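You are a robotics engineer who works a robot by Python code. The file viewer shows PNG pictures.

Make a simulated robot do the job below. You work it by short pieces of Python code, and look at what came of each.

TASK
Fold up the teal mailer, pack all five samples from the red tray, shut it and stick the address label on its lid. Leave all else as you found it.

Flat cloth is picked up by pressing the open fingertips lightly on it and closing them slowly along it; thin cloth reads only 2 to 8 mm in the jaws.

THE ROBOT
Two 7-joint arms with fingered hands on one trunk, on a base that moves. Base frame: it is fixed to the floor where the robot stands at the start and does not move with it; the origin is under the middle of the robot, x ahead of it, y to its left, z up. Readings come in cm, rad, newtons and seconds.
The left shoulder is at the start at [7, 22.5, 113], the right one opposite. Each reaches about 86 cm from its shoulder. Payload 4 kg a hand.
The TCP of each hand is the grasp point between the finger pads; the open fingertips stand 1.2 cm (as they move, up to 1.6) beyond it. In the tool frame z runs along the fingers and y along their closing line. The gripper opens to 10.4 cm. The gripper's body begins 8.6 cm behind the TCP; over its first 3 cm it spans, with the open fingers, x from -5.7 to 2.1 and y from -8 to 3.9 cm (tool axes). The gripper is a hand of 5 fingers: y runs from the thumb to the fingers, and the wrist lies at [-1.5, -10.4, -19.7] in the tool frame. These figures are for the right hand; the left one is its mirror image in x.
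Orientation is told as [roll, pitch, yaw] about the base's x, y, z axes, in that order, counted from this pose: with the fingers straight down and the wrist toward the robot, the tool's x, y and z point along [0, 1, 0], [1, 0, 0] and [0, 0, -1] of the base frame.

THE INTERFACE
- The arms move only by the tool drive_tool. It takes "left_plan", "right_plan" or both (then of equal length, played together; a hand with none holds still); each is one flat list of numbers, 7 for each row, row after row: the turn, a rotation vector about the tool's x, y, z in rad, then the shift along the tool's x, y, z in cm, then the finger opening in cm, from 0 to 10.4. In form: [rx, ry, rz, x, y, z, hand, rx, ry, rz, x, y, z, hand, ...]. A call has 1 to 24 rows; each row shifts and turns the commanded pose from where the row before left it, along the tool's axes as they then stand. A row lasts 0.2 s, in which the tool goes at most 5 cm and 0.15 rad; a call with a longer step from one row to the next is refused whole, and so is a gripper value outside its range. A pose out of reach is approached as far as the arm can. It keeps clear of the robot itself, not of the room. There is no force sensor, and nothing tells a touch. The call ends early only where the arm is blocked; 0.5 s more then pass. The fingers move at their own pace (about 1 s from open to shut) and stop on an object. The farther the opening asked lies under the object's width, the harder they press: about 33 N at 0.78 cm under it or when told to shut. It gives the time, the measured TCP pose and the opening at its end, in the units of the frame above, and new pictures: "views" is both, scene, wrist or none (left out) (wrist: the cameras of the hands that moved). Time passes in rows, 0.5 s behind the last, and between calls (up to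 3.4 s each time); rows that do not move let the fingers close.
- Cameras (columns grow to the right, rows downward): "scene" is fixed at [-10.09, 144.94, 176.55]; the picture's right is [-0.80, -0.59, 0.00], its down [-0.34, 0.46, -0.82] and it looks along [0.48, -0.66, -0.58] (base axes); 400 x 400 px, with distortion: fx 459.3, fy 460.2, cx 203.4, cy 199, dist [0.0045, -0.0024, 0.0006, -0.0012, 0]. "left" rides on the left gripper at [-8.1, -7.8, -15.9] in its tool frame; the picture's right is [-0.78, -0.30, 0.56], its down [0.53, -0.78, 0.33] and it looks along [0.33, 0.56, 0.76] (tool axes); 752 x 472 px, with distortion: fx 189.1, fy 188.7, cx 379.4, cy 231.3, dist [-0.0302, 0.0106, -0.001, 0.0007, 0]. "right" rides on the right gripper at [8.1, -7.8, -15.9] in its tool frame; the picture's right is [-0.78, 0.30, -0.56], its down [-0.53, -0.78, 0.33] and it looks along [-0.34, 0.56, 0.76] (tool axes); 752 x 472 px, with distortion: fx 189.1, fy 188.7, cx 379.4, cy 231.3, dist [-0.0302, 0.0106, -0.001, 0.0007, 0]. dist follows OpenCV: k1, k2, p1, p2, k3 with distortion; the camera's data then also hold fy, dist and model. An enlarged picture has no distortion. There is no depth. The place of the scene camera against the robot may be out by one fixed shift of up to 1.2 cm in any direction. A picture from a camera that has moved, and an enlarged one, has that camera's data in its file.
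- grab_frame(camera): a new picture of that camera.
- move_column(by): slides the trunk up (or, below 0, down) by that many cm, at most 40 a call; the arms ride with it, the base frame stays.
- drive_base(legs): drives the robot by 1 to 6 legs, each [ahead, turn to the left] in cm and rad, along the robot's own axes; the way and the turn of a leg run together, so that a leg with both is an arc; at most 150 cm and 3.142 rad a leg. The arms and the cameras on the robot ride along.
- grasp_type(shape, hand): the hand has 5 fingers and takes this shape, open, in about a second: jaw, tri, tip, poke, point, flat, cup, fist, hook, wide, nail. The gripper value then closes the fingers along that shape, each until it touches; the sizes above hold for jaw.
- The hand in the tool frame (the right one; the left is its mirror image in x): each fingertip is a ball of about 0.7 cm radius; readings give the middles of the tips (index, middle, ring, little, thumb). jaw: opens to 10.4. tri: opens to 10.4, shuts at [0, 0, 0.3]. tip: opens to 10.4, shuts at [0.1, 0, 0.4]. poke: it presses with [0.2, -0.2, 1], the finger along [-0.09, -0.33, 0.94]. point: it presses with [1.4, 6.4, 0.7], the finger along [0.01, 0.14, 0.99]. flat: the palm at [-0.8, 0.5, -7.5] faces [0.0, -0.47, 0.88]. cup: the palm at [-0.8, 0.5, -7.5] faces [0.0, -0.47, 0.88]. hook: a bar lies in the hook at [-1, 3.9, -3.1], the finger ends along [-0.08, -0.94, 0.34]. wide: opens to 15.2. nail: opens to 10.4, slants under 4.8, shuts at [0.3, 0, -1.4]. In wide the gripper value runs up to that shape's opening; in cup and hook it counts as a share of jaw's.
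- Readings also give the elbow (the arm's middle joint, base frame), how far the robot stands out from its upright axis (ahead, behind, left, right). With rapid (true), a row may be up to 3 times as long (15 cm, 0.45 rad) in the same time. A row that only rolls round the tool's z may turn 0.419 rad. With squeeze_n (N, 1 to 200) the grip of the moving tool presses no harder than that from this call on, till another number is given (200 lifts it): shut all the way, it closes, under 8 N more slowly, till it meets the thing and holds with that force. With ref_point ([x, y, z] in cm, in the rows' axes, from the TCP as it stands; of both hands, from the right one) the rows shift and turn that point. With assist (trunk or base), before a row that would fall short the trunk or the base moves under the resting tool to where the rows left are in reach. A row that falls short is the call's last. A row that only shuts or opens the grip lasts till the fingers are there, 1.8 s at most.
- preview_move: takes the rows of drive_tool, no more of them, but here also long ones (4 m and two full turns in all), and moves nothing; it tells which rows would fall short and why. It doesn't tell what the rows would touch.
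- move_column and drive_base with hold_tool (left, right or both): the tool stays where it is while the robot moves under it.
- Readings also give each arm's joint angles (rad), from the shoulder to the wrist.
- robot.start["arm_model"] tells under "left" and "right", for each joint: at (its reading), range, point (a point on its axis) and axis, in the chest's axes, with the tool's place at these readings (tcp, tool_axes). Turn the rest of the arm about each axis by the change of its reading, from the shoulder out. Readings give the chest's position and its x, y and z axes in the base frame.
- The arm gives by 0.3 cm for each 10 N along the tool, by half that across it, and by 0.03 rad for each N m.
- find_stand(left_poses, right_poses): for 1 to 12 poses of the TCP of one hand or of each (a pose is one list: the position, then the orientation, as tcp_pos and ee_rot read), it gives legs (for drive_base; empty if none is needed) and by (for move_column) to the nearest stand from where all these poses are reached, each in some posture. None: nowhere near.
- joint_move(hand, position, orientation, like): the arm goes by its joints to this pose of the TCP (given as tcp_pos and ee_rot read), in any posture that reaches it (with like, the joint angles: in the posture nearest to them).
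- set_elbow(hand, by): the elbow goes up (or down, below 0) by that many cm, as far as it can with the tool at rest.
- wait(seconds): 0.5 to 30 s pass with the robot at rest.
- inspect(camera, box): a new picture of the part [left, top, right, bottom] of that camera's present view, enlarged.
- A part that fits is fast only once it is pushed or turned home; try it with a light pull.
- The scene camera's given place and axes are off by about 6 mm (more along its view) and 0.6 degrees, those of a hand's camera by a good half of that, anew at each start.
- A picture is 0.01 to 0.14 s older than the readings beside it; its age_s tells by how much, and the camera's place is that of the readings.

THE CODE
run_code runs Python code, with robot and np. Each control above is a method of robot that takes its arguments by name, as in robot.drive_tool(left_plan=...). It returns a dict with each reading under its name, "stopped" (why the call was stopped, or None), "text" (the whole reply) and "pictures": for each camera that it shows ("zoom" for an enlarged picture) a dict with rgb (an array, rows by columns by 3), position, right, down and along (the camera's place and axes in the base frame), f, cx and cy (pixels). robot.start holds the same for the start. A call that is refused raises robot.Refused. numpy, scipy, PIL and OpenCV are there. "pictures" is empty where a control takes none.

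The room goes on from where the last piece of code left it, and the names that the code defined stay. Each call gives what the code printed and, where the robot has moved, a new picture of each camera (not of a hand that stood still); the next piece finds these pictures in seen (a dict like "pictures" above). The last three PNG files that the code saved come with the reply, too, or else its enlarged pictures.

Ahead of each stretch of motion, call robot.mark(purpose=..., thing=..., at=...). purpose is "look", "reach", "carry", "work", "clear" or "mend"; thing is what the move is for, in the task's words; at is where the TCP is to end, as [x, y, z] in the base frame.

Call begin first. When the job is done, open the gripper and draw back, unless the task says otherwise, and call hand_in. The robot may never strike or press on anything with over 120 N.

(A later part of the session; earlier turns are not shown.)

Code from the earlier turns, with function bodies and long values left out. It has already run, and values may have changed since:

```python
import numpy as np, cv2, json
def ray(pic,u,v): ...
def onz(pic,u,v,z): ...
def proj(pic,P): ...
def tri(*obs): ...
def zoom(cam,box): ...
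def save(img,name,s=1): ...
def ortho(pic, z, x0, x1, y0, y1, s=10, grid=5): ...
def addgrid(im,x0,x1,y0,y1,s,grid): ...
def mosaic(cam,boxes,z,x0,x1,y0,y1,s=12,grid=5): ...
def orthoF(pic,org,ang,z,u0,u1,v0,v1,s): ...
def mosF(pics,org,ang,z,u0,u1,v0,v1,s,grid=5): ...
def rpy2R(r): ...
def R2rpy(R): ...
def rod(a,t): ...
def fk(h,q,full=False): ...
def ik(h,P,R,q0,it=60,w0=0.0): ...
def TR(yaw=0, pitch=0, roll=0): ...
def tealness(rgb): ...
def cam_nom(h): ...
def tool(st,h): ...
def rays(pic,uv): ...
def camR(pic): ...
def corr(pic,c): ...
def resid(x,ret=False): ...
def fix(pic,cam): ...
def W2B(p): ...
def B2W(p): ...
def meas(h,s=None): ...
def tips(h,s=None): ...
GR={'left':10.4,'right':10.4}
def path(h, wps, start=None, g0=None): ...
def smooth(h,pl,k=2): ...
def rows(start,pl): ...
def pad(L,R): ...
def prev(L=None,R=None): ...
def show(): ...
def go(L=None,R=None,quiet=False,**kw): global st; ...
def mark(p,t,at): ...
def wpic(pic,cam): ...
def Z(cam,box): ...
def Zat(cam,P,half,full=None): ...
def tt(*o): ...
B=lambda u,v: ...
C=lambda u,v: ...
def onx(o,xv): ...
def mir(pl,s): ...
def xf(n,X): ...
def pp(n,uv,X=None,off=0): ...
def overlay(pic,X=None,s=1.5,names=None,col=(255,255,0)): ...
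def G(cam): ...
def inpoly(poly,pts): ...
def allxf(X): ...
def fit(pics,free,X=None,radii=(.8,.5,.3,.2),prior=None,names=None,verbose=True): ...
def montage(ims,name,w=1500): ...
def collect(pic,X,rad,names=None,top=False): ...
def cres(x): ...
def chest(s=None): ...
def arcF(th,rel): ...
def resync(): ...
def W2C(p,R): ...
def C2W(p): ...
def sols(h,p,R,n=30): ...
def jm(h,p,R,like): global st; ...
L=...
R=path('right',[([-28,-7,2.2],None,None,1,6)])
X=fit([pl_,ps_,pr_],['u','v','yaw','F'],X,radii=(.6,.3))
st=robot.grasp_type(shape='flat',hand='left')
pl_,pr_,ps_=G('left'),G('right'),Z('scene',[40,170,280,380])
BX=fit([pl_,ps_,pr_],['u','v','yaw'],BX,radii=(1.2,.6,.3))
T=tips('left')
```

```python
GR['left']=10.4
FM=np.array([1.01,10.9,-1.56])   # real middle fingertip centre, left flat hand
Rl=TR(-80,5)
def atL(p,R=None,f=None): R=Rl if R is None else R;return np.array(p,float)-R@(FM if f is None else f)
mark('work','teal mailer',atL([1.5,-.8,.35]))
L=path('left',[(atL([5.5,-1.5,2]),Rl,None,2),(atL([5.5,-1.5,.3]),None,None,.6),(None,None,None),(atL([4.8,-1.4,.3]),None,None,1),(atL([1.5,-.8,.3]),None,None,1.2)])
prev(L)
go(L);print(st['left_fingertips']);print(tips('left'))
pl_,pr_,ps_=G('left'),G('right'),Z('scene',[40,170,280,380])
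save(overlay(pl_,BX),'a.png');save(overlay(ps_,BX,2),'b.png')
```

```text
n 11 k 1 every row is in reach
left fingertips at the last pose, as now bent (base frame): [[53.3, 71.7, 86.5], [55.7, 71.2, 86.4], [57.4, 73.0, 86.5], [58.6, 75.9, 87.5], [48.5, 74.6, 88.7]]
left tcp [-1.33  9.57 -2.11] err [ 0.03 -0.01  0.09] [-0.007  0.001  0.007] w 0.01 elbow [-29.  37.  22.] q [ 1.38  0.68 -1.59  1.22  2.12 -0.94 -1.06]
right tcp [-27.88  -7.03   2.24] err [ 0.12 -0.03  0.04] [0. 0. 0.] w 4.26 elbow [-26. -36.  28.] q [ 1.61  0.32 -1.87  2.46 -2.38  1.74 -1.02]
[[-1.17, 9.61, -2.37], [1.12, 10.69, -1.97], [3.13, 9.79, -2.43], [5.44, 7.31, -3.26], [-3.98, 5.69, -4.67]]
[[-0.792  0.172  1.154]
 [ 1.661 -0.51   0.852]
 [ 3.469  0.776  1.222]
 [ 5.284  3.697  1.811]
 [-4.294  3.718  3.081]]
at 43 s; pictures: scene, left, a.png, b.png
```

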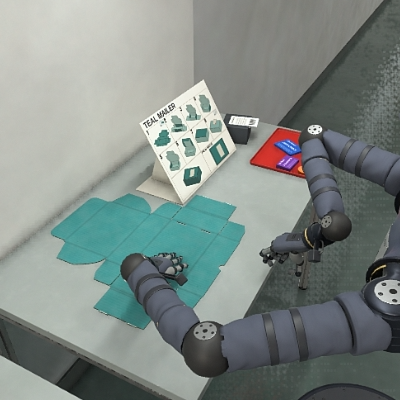

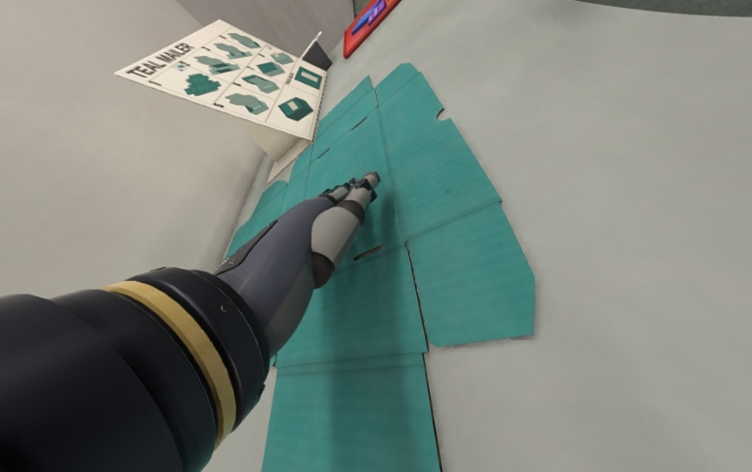

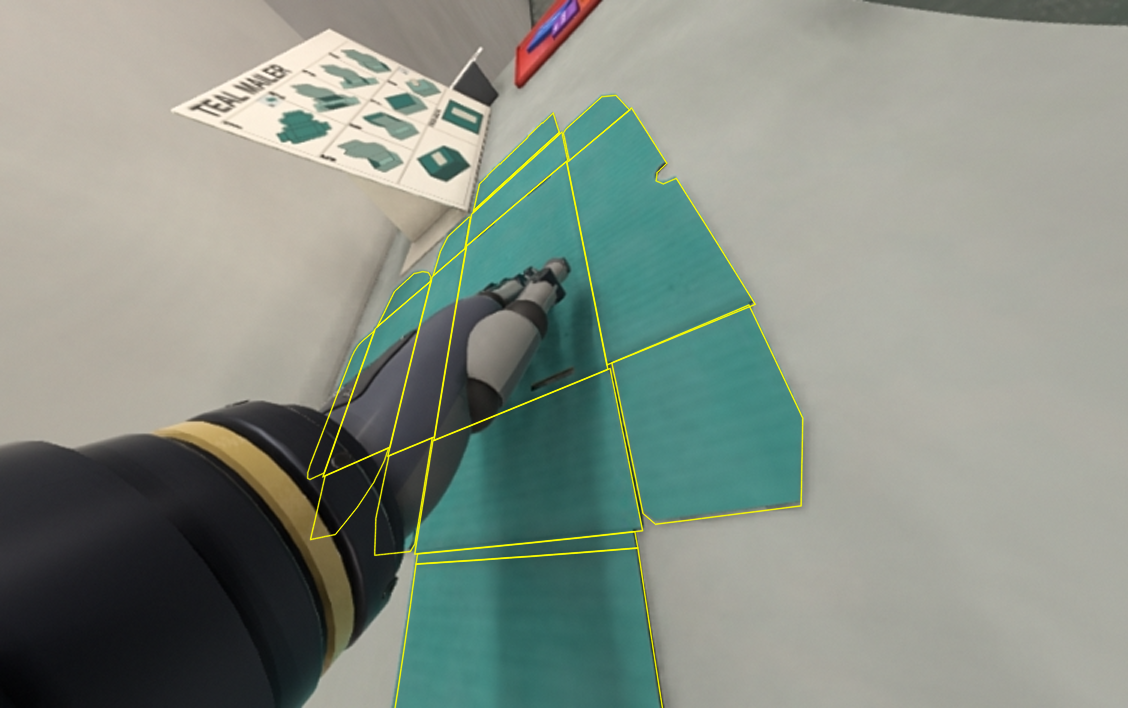

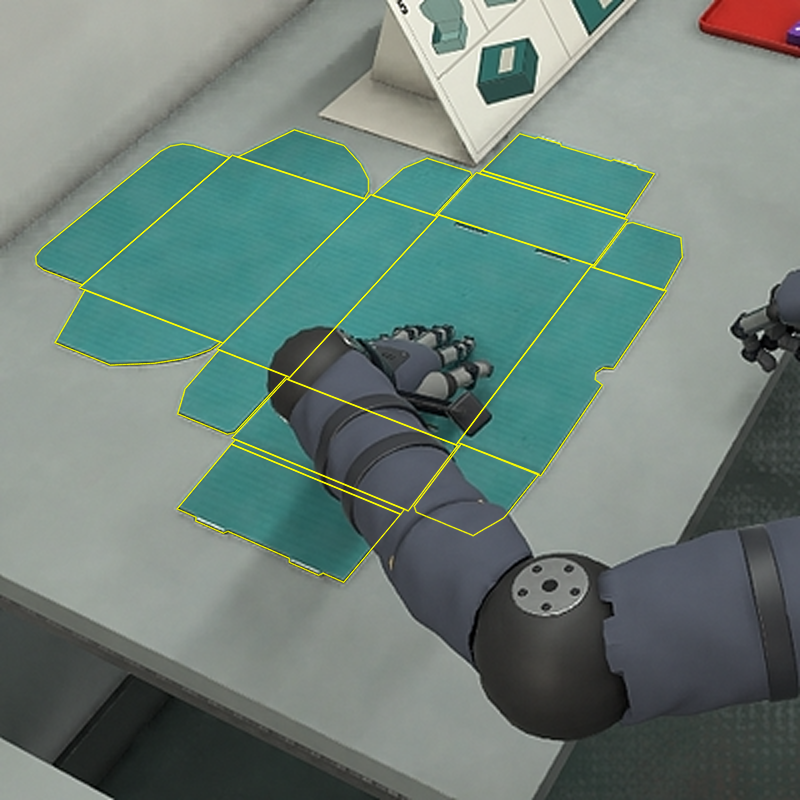

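```python
mark('work','teal mailer',atL([-1,-.4,-.7]))
L=path('left',[(atL([1.5,-.8,-.7]),None,None,.5),(None,None,None),(atL([-1,-.4,-.7]),None,None,.7)])
go(L);print(st['left_fingertips']);print(tips('left'))
pl_,pr_,ps_=G('left'),G('right'),Z('scene',[40,170,280,380])
save(overlay(ps_,BX,2),'b.png')
```

```text
left tcp [-3.56  9.94 -2.57] err [ 0.3  -0.05  0.63] [-0.032 -0.008  0.017] w 0.01 elbow [-30.  39.  22.] q [ 1.39  0.76 -1.62  1.35  2.13 -0.86 -1.04]
right tcp [-27.9   -7.06   2.24] err [ 0.1  -0.06  0.04] [0. 0. 0.] w 4.26 elbow [-26. -36.  28.] q [ 1.62  0.32 -1.86  2.46 -2.37  1.75 -1.02]
[[-1.17, 9.61, -2.37], [1.21, 10.78, -2.14], [3.24, 9.58, -2.29], [5.44, 7.43, -3.3], [-3.98, 5.69, -4.67]]
[[-2.955  0.624  0.931]
 [-0.392 -0.091  0.848]
 [ 1.371  1.483  0.857]
 [ 3.1    4.115  1.607]
 [-6.51   4.179  2.74 ]]
at 45 s; pictures: scene, left, b.png
```

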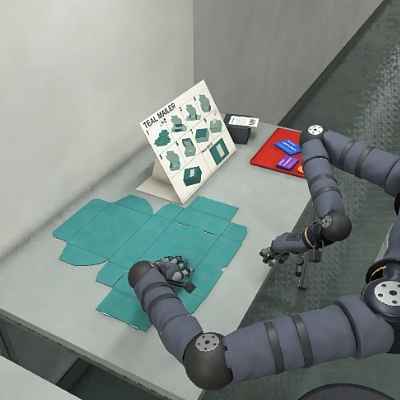

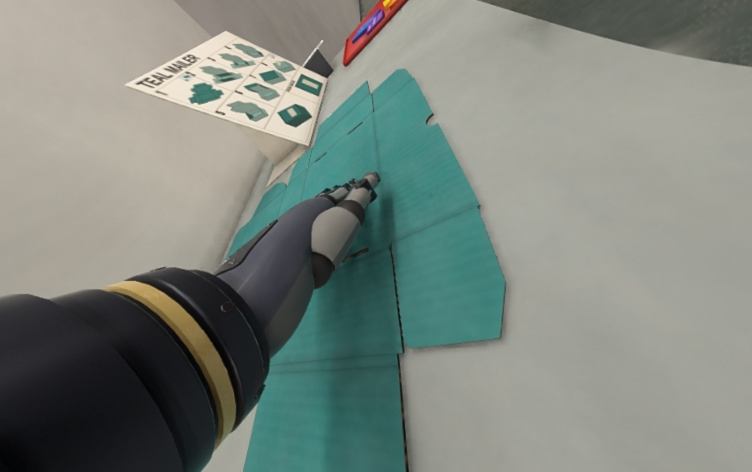

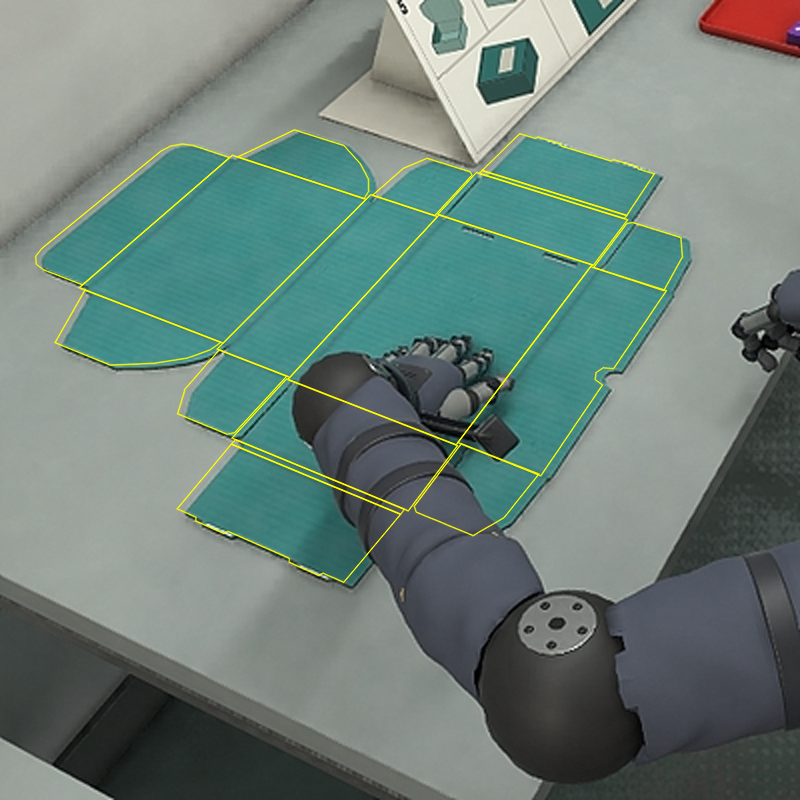

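```python
BX=fit([pl_,ps_,pr_],['u','v','yaw'],dict(BX,u=1.8),radii=(1.2,.6,.3))
mark('work','teal mailer',atL([-5,.2,-1.4]))
L=path('left',[(atL([-1,-.4,-1.4]),None,None,.5),(atL([-5,.2,-1.4]),None,None,.7)])
go(L);print(st['left_fingertips']);print(tips('left'))
pl_,pr_,ps_=G('left'),G('right'),Z('scene',[40,170,280,380])
X=fit([ps_],['u','v','yaw'],dict(BX,u=BX['u']-3),radii=(3,2,1.2,.6,.3))
save(overlay(ps_,X,2),'b.png')
```

```text
{'u': (1.75, ''), 'v': (-2.42, ''), 'yaw': (-0.06, '')} med 0.074
left tcp [-7.28 10.42 -2.75] err [ 0.57 -0.17  1.15] [-0.05  -0.018  0.026] w 9.6 elbow [-32.  42.  22.] q [ 1.37  0.87 -1.63  1.55  2.08 -0.78 -0.96]
right tcp [-27.92  -7.06   2.25] err [ 0.08 -0.06  0.05] [0. 0. 0.] w 4.26 elbow [-26. -36.  28.] q [ 1.62  0.32 -1.86  2.46 -2.37  1.75 -1.02]
[[-1.3, 9.58, -2.45], [1.05, 10.68, -2.05], [3.26, 9.78, -2.42], [5.51, 7.29, -3.24], [-3.98, 5.69, -4.67]]
[[ -6.765   1.191   1.002]
 [ -4.233   0.537   0.779]
 [ -2.256   1.9     1.037]
 [ -0.568   4.875   1.519]
 [-10.233   4.733   2.637]]
{'u': (0.34, ''), 'v': (-2.18, ''), 'yaw': (-0.29, '')} med 0.068
at 47 s; pictures: scene, left, b.png
```

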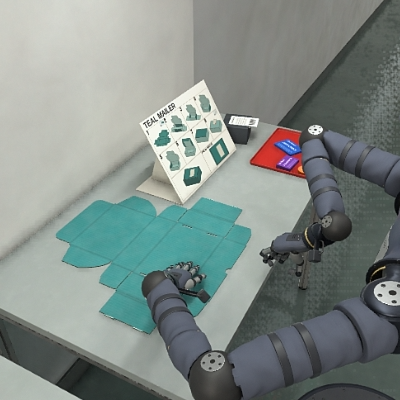

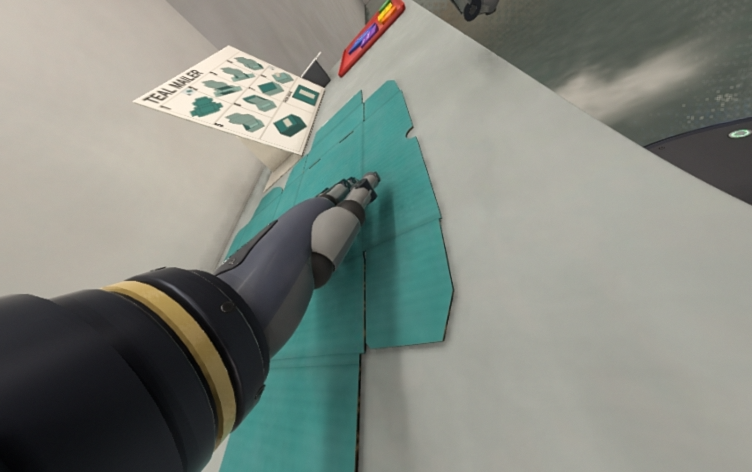

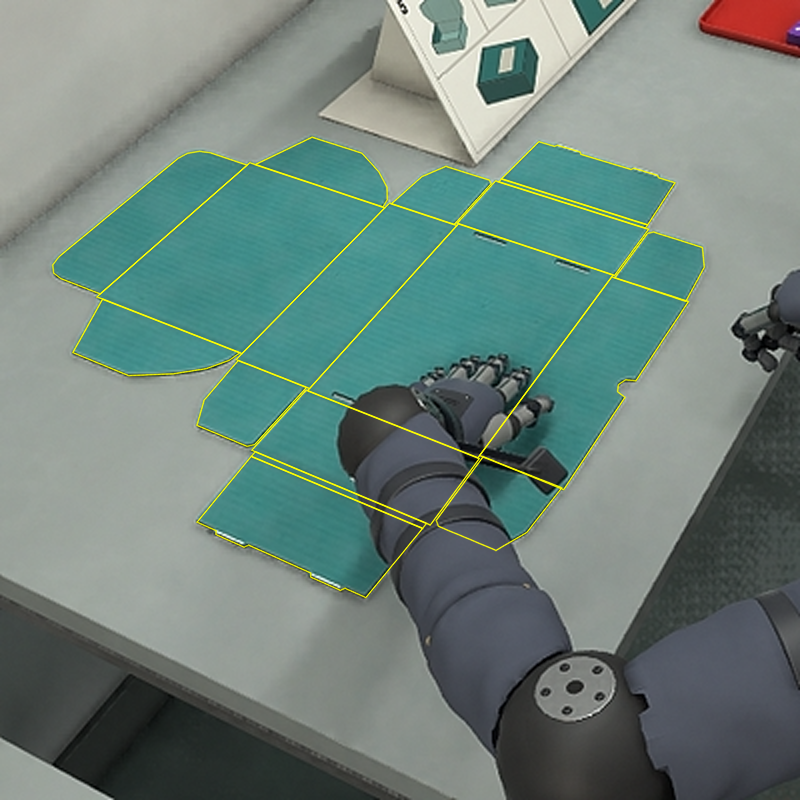

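```python
BX=X
FT={'left':np.array([1.1,10.69,-1.97]),'right':np.array([-1.1,10.69,-1.97])}
def at(h,p,R,f=None): return np.array(p,float)-R@(FT[h] if f is None else np.array(f))
hl=pp('iL',[7.7,24.2]);hr=pp('iR',[7.7,-24.2]);print(hl,hr)
Rl=TR(-10,-15);Rr=TR(10,-15)
mark('reach','teal mailer, side panels',at('right',[hr[0]+1.2,hr[1],2.5],Rr))
st=robot.grasp_type(shape='flat',hand='right')
L=path('left',[(at('left',[-4,2,3],TR(-78,3)),TR(-78,3),None,2),(at('left',[hl[0]+1.3,hl[1],5],Rl),Rl,None,3.5),(at('left',[hl[0]+1.3,hl[1],2.3],Rl),Rl,None,2)])
R=path('right',[(at('right',[hr[0]-1,hr[1],5],Rr),Rr,10.4,3.5),(at('right',[hr[0]+1.2,hr[1],2.3],Rr),Rr,None,2)])
L=smooth('left',L,1);R=smooth('right',R,1)
r=prev(L,R)
if 'every row' in r['text']:
    go(L,R);print(tips('left'),tips('right'));print(st['left_fingertips'],st['right_fingertips'])
```

```text
[ 8.166 21.982  0.26 ] [  7.917 -26.418   0.26 ]
n 14 k 1 every row is in reach
left fingertips at the last pose, as now bent (base frame): [[59.2, 92.3, 89.0], [60.1, 94.7, 88.4], [59.3, 96.8, 88.9], [57.3, 99.0, 90.5], [55.8, 89.5, 92.2]]
right fingertips at the last pose, as now bent (base frame): [[65.4, 48.4, 88.7], [67.0, 46.7, 88.1], [66.9, 44.3, 88.6], [65.5, 41.3, 90.1], [61.1, 50.9, 92.2]]
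left tcp [-1.5  22.77  3.22] err [-0.11 -0.01  0.06] [ 0.004 -0.    -0.   ] w 9.63 elbow [-32.  42.  31.] q [ 1.78  0.84 -1.96  1.48  1.53 -1.02  0.54]
right tcp [ -1.81 -26.97   3.13] err [-0.06  0.25 -0.03] [0.002 0.001 0.002] w 0.02 elbow [-32. -46.  30.] q [ 1.67  0.7  -1.8   1.42 -1.67  1.08 -2.6 ]
[[ 8.047 19.808  3.216]
 [ 9.18  21.896  2.288]
 [ 8.984 24.233  3.037]
 [ 7.194 26.818  4.488]
 [ 4.414 17.553  6.265]] [[  7.73  -24.116   3.109]
 [  8.96  -26.149   2.234]
 [  8.595 -28.451   2.891]
 [  7.248 -30.95    4.602]
 [  4.048 -21.926   6.209]]
[[-1.26, 9.58, -2.57], [0.99, 10.55, -1.86], [3.26, 9.78, -2.42], [5.5, 7.27, -3.24], [-4.1, 5.71, -4.7]] [[1.13, 9.56, -2.54], [-1.09, 10.61, -1.92], [-3.29, 9.7, -2.36], [-5.51, 7.55, -3.56], [3.94, 5.63, -4.69]]
at 51 s; pictures: scene, right, left
```

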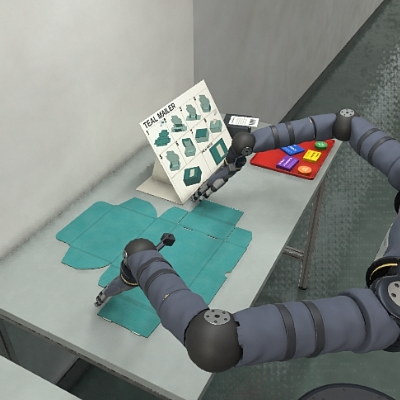

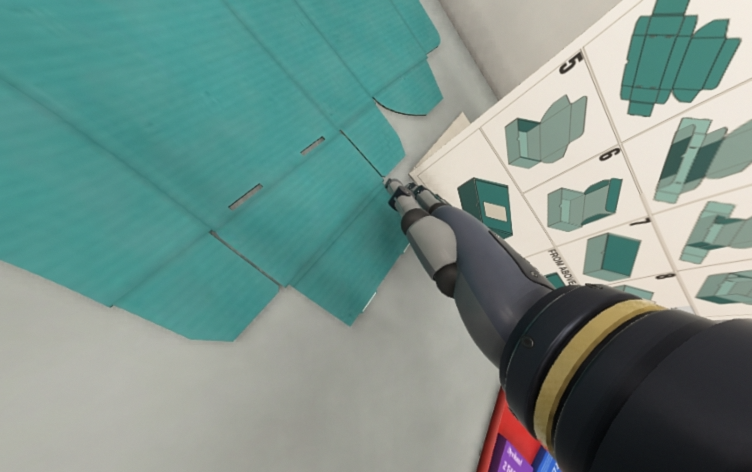

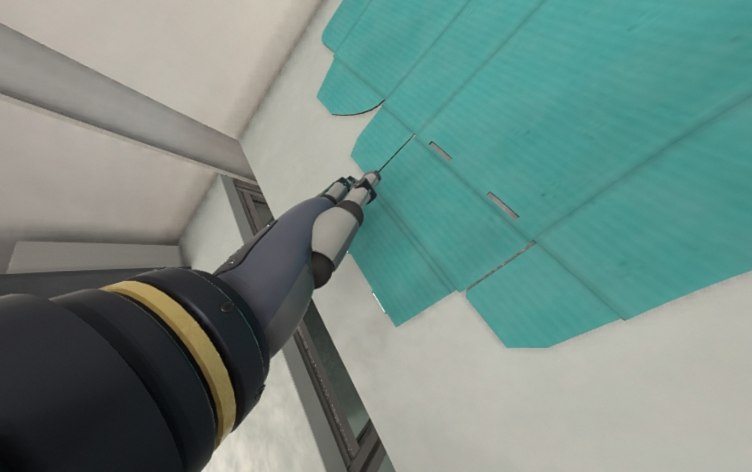

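```python
mark('work','teal mailer',at('right',[3,hr[1],.5],Rr))
L=path('left',[(at('left',[9.4,hl[1],.5],Rl),Rl,None,.7),(at('left',[8,hl[1],.5],Rl),Rl,None,.7),(at('left',[3,hl[1],.5],Rl),Rl,None,1.3)])
R=path('right',[(at('right',[9.2,hr[1],.5],Rr),Rr,None,.7),(at('right',[7.9,hr[1],.5],Rr),Rr,None,.7),(at('right',[3,hr[1],.5],Rr),Rr,None,1.3)])
go(L,R);print(tips('left')[1],tips('right')[1])
def look(free=('u','v','yaw'),X=None,radii=(1.2,.6,.3),cams=('left','right','scene'),box=[40,120,300,380],sv=True,names=None):
    global BX,PICS
    PICS={c:(Z('scene',box) if c=='scene' else G(c)) for c in('left','right','scene')}
    if free: BX=fit([PICS[c] for c in cams],list(free),X or BX,radii=radii,names=names)
    elif X: BX=X
    if sv:
        save(overlay(PICS['left']),'a.png');save(overlay(PICS['right']),'b.png');save(overlay(PICS['scene'],s=2.2),'c.png')
look(X=dict(BX,u=-4.6),radii=(2,1.2,.6,.3),sv=False);save(overlay(PICS['scene'],s=2.2),'c.png')
```

```text
left tcp [-7.85 22.98  1.5 ] err [0.01 0.2  0.14] [ 0.001 -0.005  0.001] w 9.63 elbow [-35.  45.  31.] q [ 1.81  0.98 -2.01  1.77  1.4  -1.01  0.72]
right tcp [ -7.65 -27.24   1.46] err [ 0.22 -0.02  0.1 ] [ 0.005 -0.007  0.003] w 0.02 elbow [-35. -50.  29.] q [ 1.7   0.84 -1.86  1.7  -1.77  1.05 -2.43]
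[ 2.831 22.078  0.66 ] [  3.121 -26.321   0.605]
{'u': (-5.65, ''), 'v': (-1.35, ''), 'yaw': (0.32, '')} med 0.041
at 54 s; pictures: scene, right, left, c.png
```

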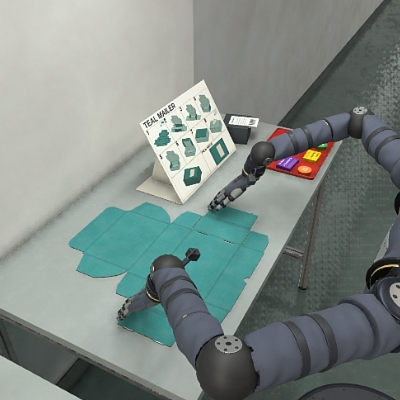

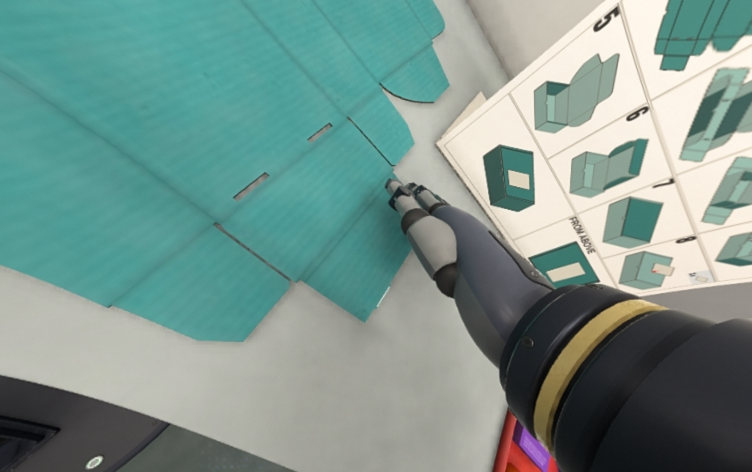

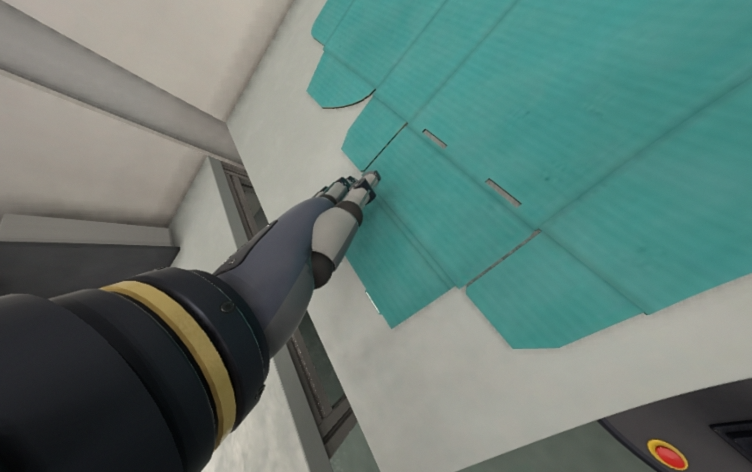

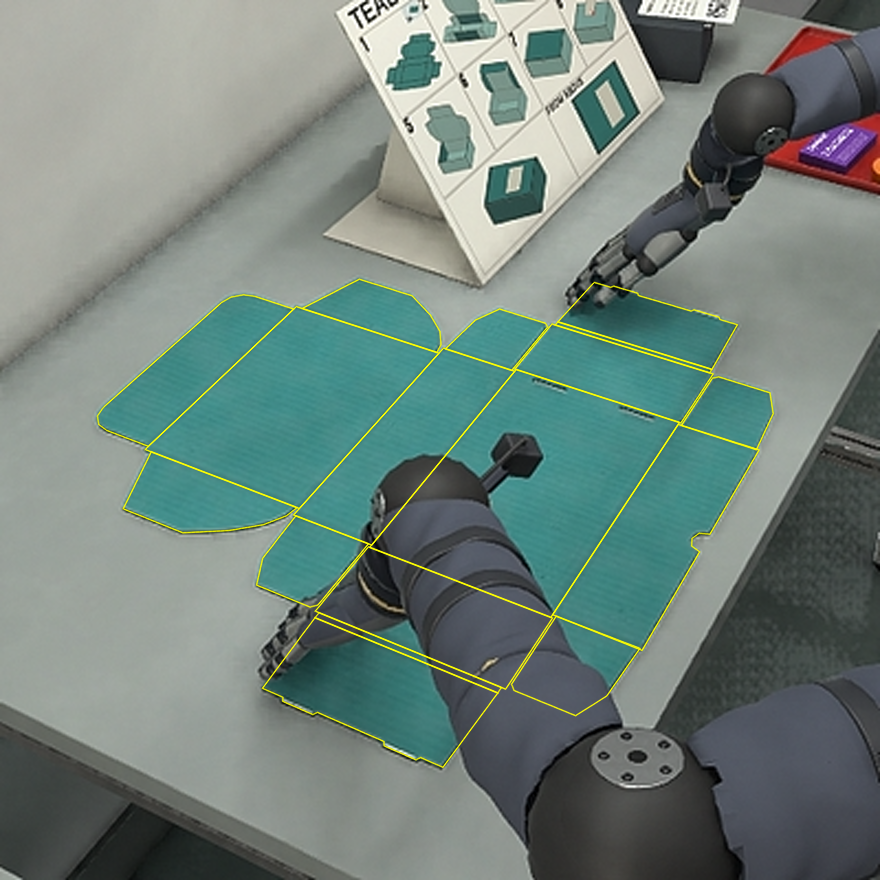

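```python
mark('work','teal mailer',at('right',[-11.25,hr[1],.5],Rr))
L=path('left',[(at('left',[2,hl[1],.5],Rl),Rl,None,1),(at('left',[-10.3,hl[1],.5],Rl),Rl,None,1.6),(at('left',[-11.15,hl[1],.5],Rl),Rl,None,.5)])
R=path('right',[(at('right',[1.9,hr[1],.5],Rr),Rr,None,1.2),(at('right',[-10.5,hr[1],.5],Rr),Rr,None,1.6),(at('right',[-11.35,hr[1],.5],Rr),Rr,None,.5)])
r=prev(L,R)
if 'every row' in r['text']:
    go(L,R);print(tips('left')[1],tips('right')[1])
    look(X=dict(BX,u=-19.9),radii=(2,1.2,.6,.3),sv=False);look(('u','v','yaw','F','eFL','eFR'),radii=(.8,.5,.3))
```

```text
n 11 k 1 every row is in reach
left fingertips at the last pose, as now bent (base frame): [[38.7, 89.0, 87.2], [39.5, 91.2, 86.4], [39.0, 93.5, 87.1], [36.9, 95.7, 88.6], [35.5, 86.1, 90.4]]
right fingertips at the last pose, as now bent (base frame): [[45.6, 45.4, 87.2], [47.1, 43.6, 86.4], [47.2, 41.2, 87.1], [46.3, 38.6, 88.8], [41.6, 47.0, 90.4]]
left tcp [-22.05  22.77   1.53] err [-0.04 -0.01  0.17] [ 0.003 -0.003 -0.001] w 9.63 elbow [-44.  50.  29.] q [ 1.87  1.3  -2.05  2.3   1.18 -1.14  0.96]
right tcp [-22.11 -27.08   1.43] err [0.11 0.14 0.07] [ 0.005 -0.007  0.003] w 0.02 elbow [-43. -55.  29.] q [ 1.74  1.13 -1.9   2.26 -1.96  1.16 -2.14]
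[-11.327  22.005   0.606] [-11.381 -26.175   0.721]
{'u': (-19.76, ''), 'v': (-1.31, ''), 'yaw': (-0.03, '')} med 0.043
{'u': (-19.74, ''), 'v': (-1.31, ''), 'yaw': (-0.0, ''), 'F': (2.2, 32), 'eFL': (-1.47, 41), 'eFR': (-0.09, 33)} med 0.031
at 56 s; pictures: scene, right, left, a.png, b.png, c.png
```

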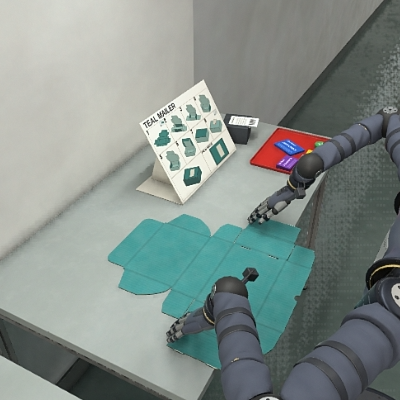

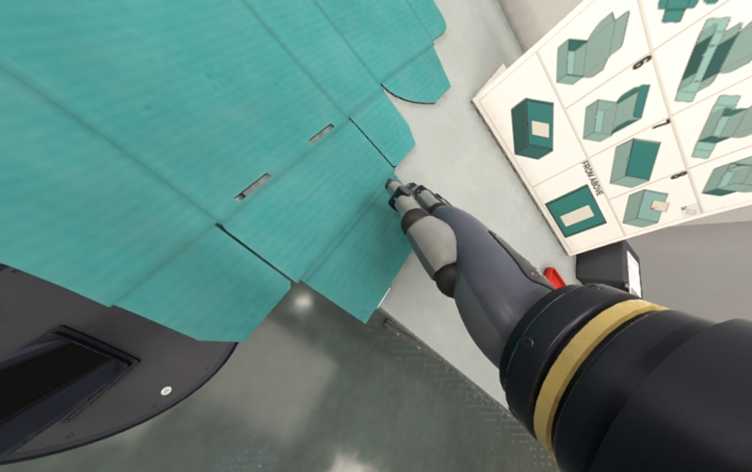

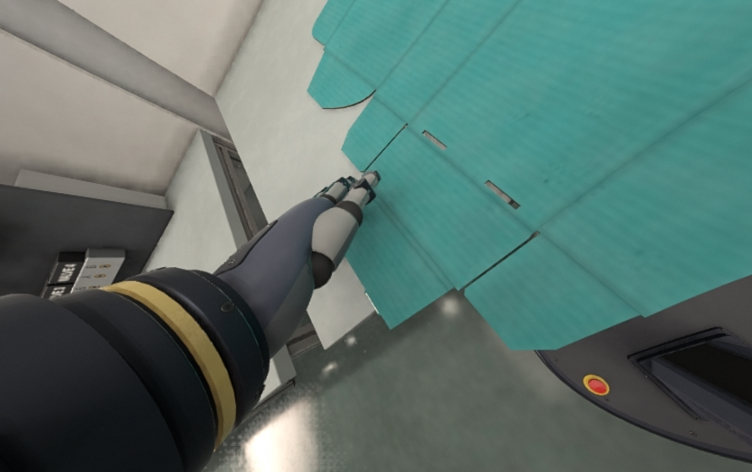

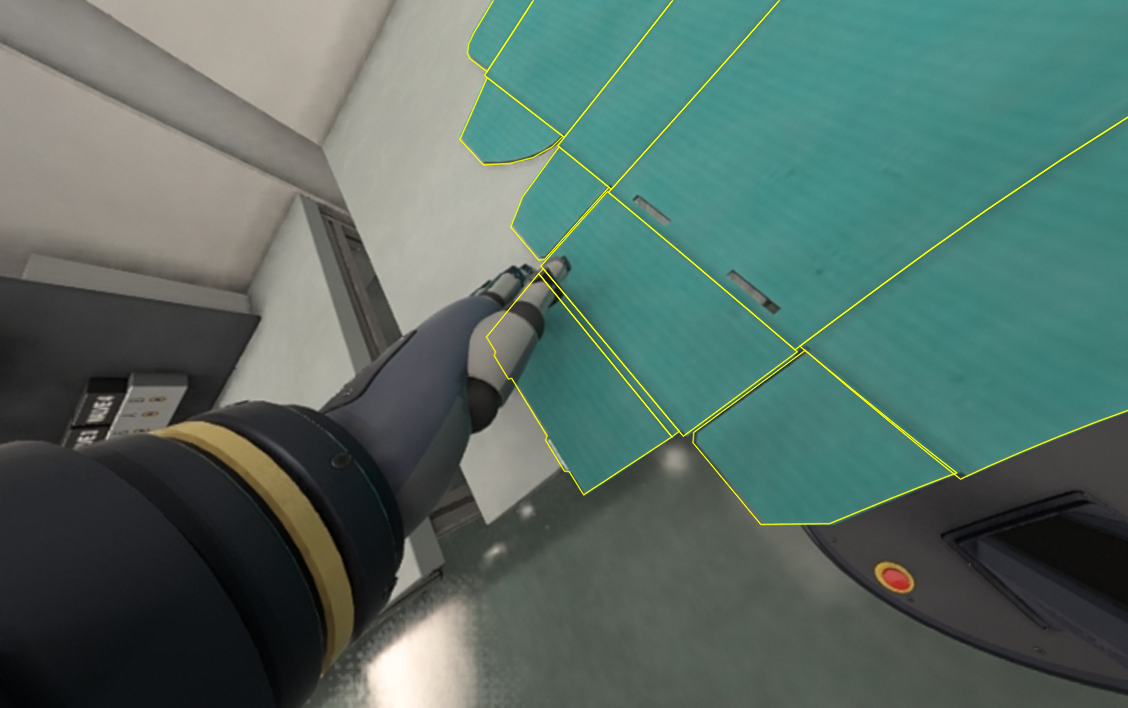

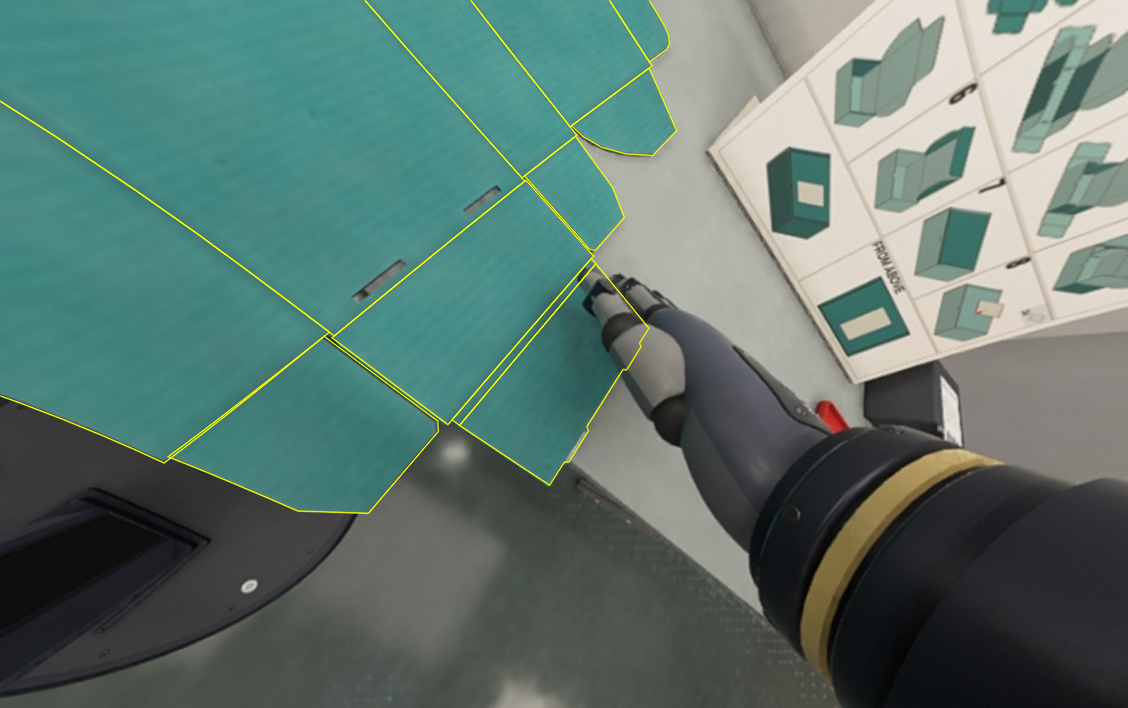

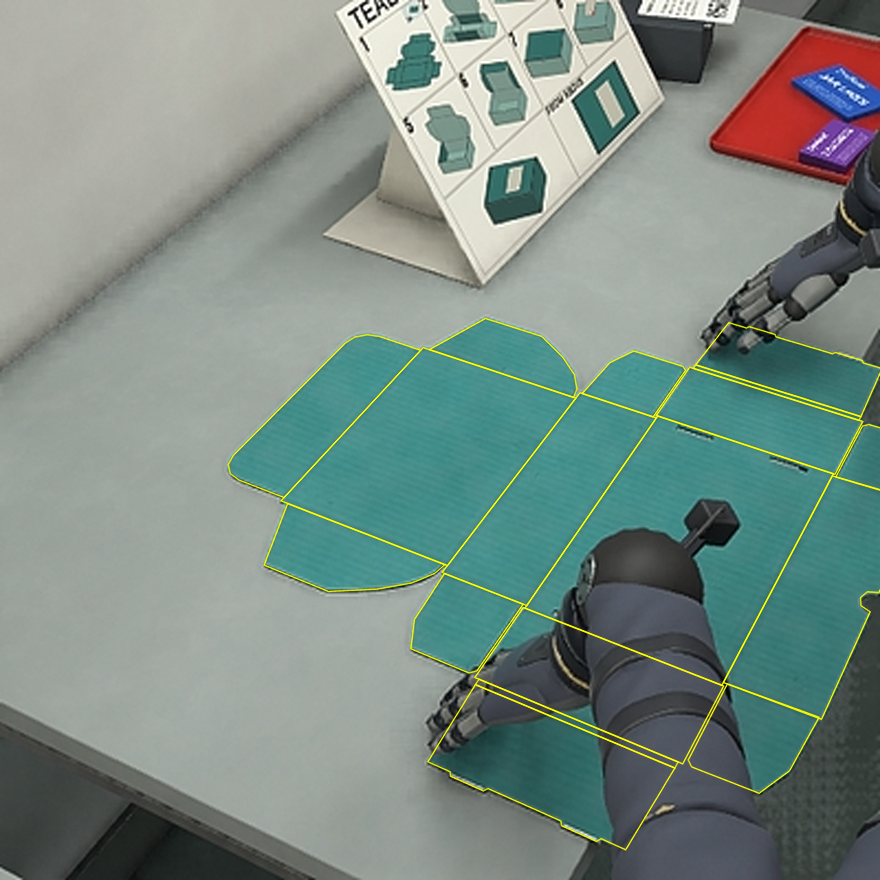

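```python
BX.update(F=0,eFL=0,eFR=0)
Rl=TR(-90,12);Rr=TR(75,-15)
mark('work','teal mailer, back wall',at('right',[-27.2,-4,.05],Rr))
L=path('left',[(at('left',[-10.5,22,3.5],TR(-15,-13)),TR(-15,-13),None,3),(at('left',[-3.6,21.5,3.5],Rl),Rl,None,3.5),(at('left',[-3.4,21,1.3],Rl),Rl,None,1.2)])
R=path('right',[(at('right',[-12,-25.5,3.5],TR(15,-15)),TR(15,-15),None,3),(at('right',[-27.2,-4.5,3],Rr),Rr,None,3.5),(at('right',[-27.2,-4,1.2],Rr),Rr,None,1),(at('right',[-27.2,-4,.05],Rr),Rr,None,.25)])
r=prev(L,R)
if 'every row' in r['text']:
    go(L,R);print(tips('left'),tips('right'))
    look(None)
```

```text
n 17 k 1 every row is in reach
left fingertips at the last pose, as now bent (base frame): [[45.0, 92.3, 87.5], [47.5, 91.7, 87.1], [49.5, 92.8, 87.5], [51.3, 95.7, 88.0], [41.5, 96.1, 88.9]]
right fingertips at the last pose, as now bent (base frame): [[25.6, 62.5, 86.8], [27.9, 63.1, 86.0], [30.1, 62.1, 86.6], [32.1, 60.2, 88.3], [22.5, 59.5, 89.9]]
left tcp [-4.55 31.1  -2.91] err [-0.05  0.05 -0.06] [-0.001 -0.     0.002] w 9.63 elbow [-33.  43.  23.] q [ 1.37  0.89 -1.68  0.83  2.53 -1.4  -1.8 ]
right tcp [-30.98 -13.98   0.99] err [0.09 0.2  0.08] [ 0.021 -0.007  0.004] w 0.02 elbow [-35. -49.  29.] q [ 1.68  0.83 -1.88  2.38 -1.78  0.96 -2.91]
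[[-5.791 22.26   1.601]
 [-3.458 21.134  1.187]
 [-1.27  22.043  1.496]
 [ 0.894 24.684  1.874]
 [-8.64  26.482  2.877]] [[-29.545  -4.128   1.184]
 [-27.231  -3.67    0.531]
 [-25.248  -5.166   0.98 ]
 [-23.563  -7.476   2.659]
 [-33.109  -6.607   4.203]]
at 60 s; pictures: scene, right, left, a.png, b.png, c.png
```

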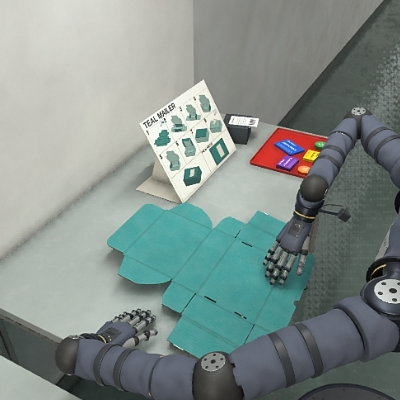

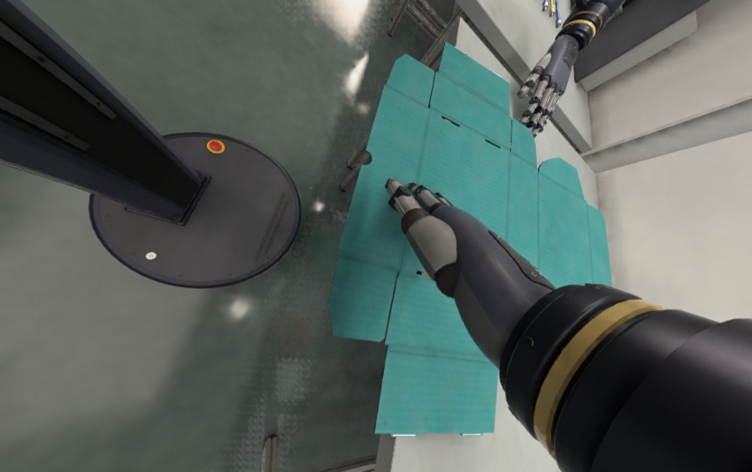

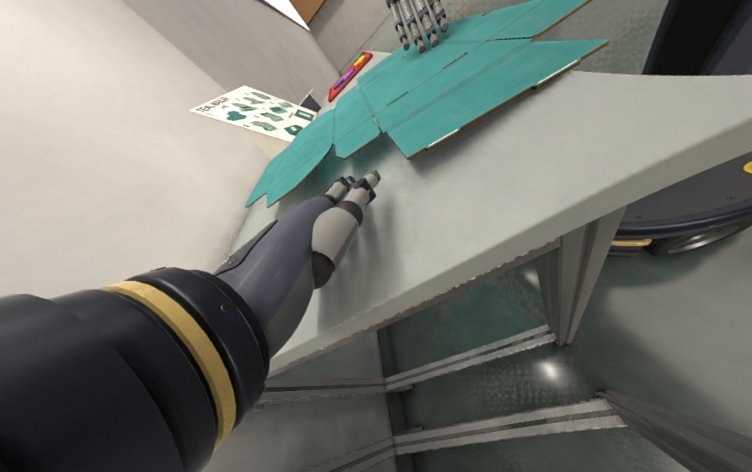

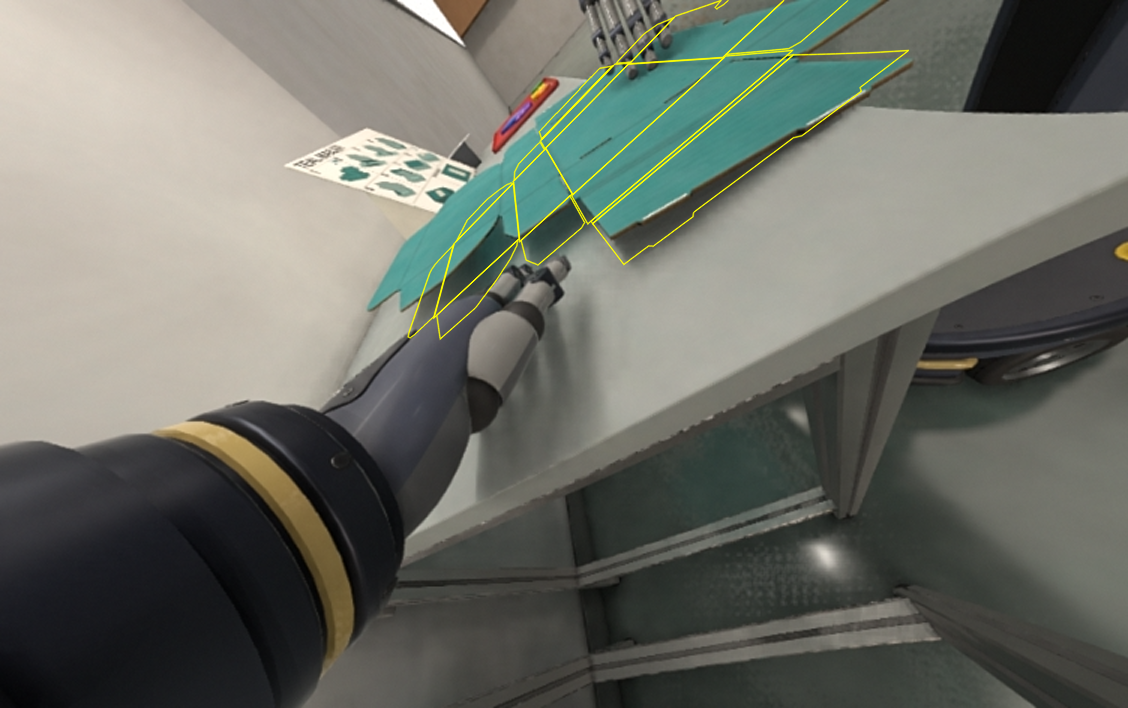

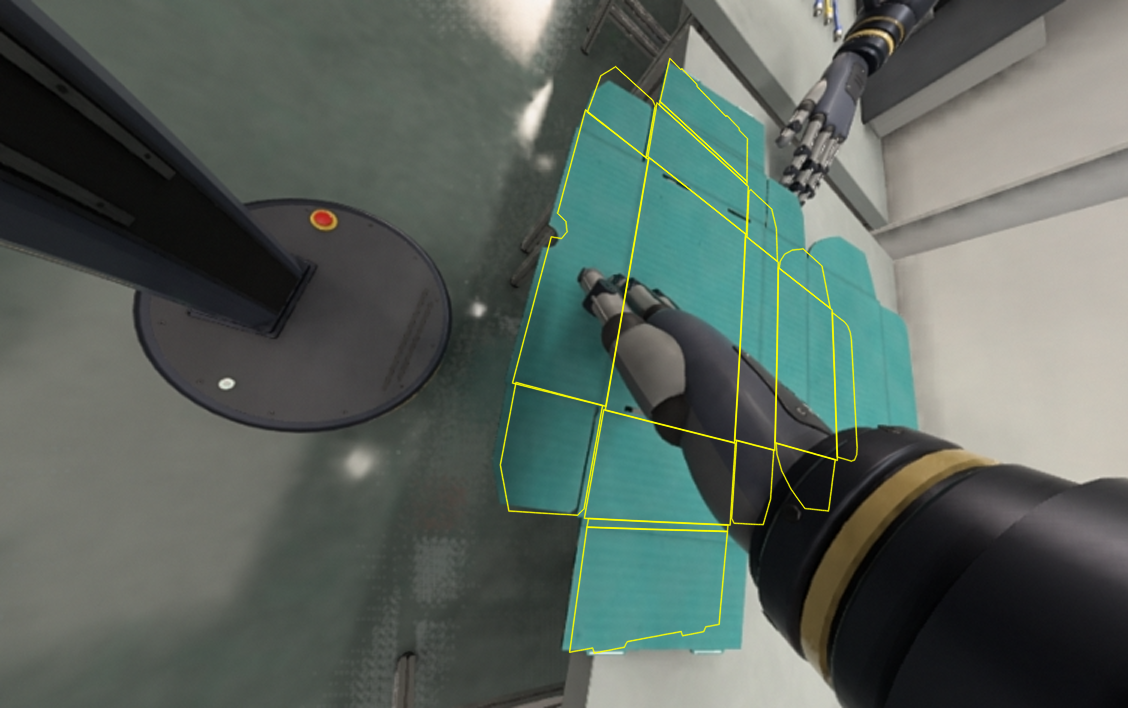

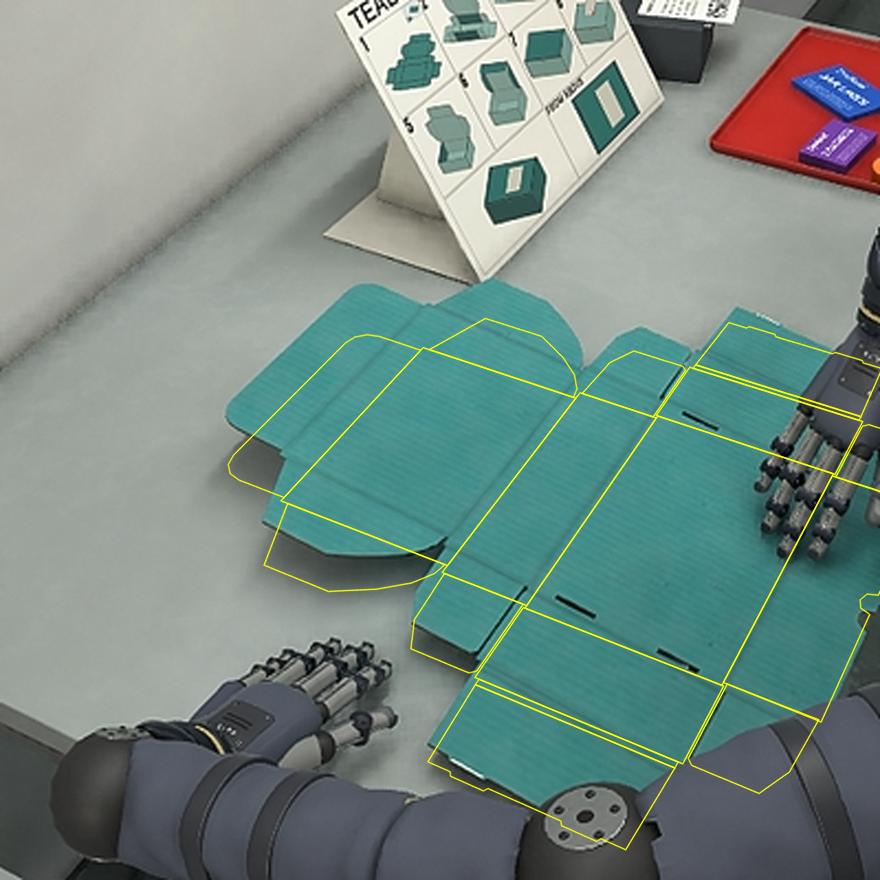

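```python
X=dict(BX,tp=-9,dz=.85,B=-2,lid=0)
look(('u','v','yaw','tp','dz','B','lid'),X,radii=(1.5,1,.6,.4,.3))
for n,p in(('eBL',[13.8,19.9]),('eBL',[9,19.9]),('wL',[22.4,18]),('wL',[17.2,14.3]),('wL',[28,18]),('iL',[7.5,28]),('lid',[16,11.4]),('tuck',[38,0])): print(n,pp(n,p))
```

```text
{'u': (-19.98, ''), 'v': (-1.25, ''), 'yaw': (-0.47, ''), 'tp': (-9.6, ''), 'dz': (0.97, ''), 'B': (-1.62, 5), 'lid': (-0.6, 10)} med 0.008
eBL [-6.187 18.541  3.301]
eBL [-10.941  18.581   2.635]
wL [ 2.323 16.571  4.425]
wL [-2.865 12.914  3.757]
wL [ 7.876 16.525  5.145]
iL [-12.357  26.692   2.41 ]
lid [-4.078 10.024  3.603]
tuck [17.644 -1.556  6.429]
at 60 s; pictures: a.png, b.png, c.png
```

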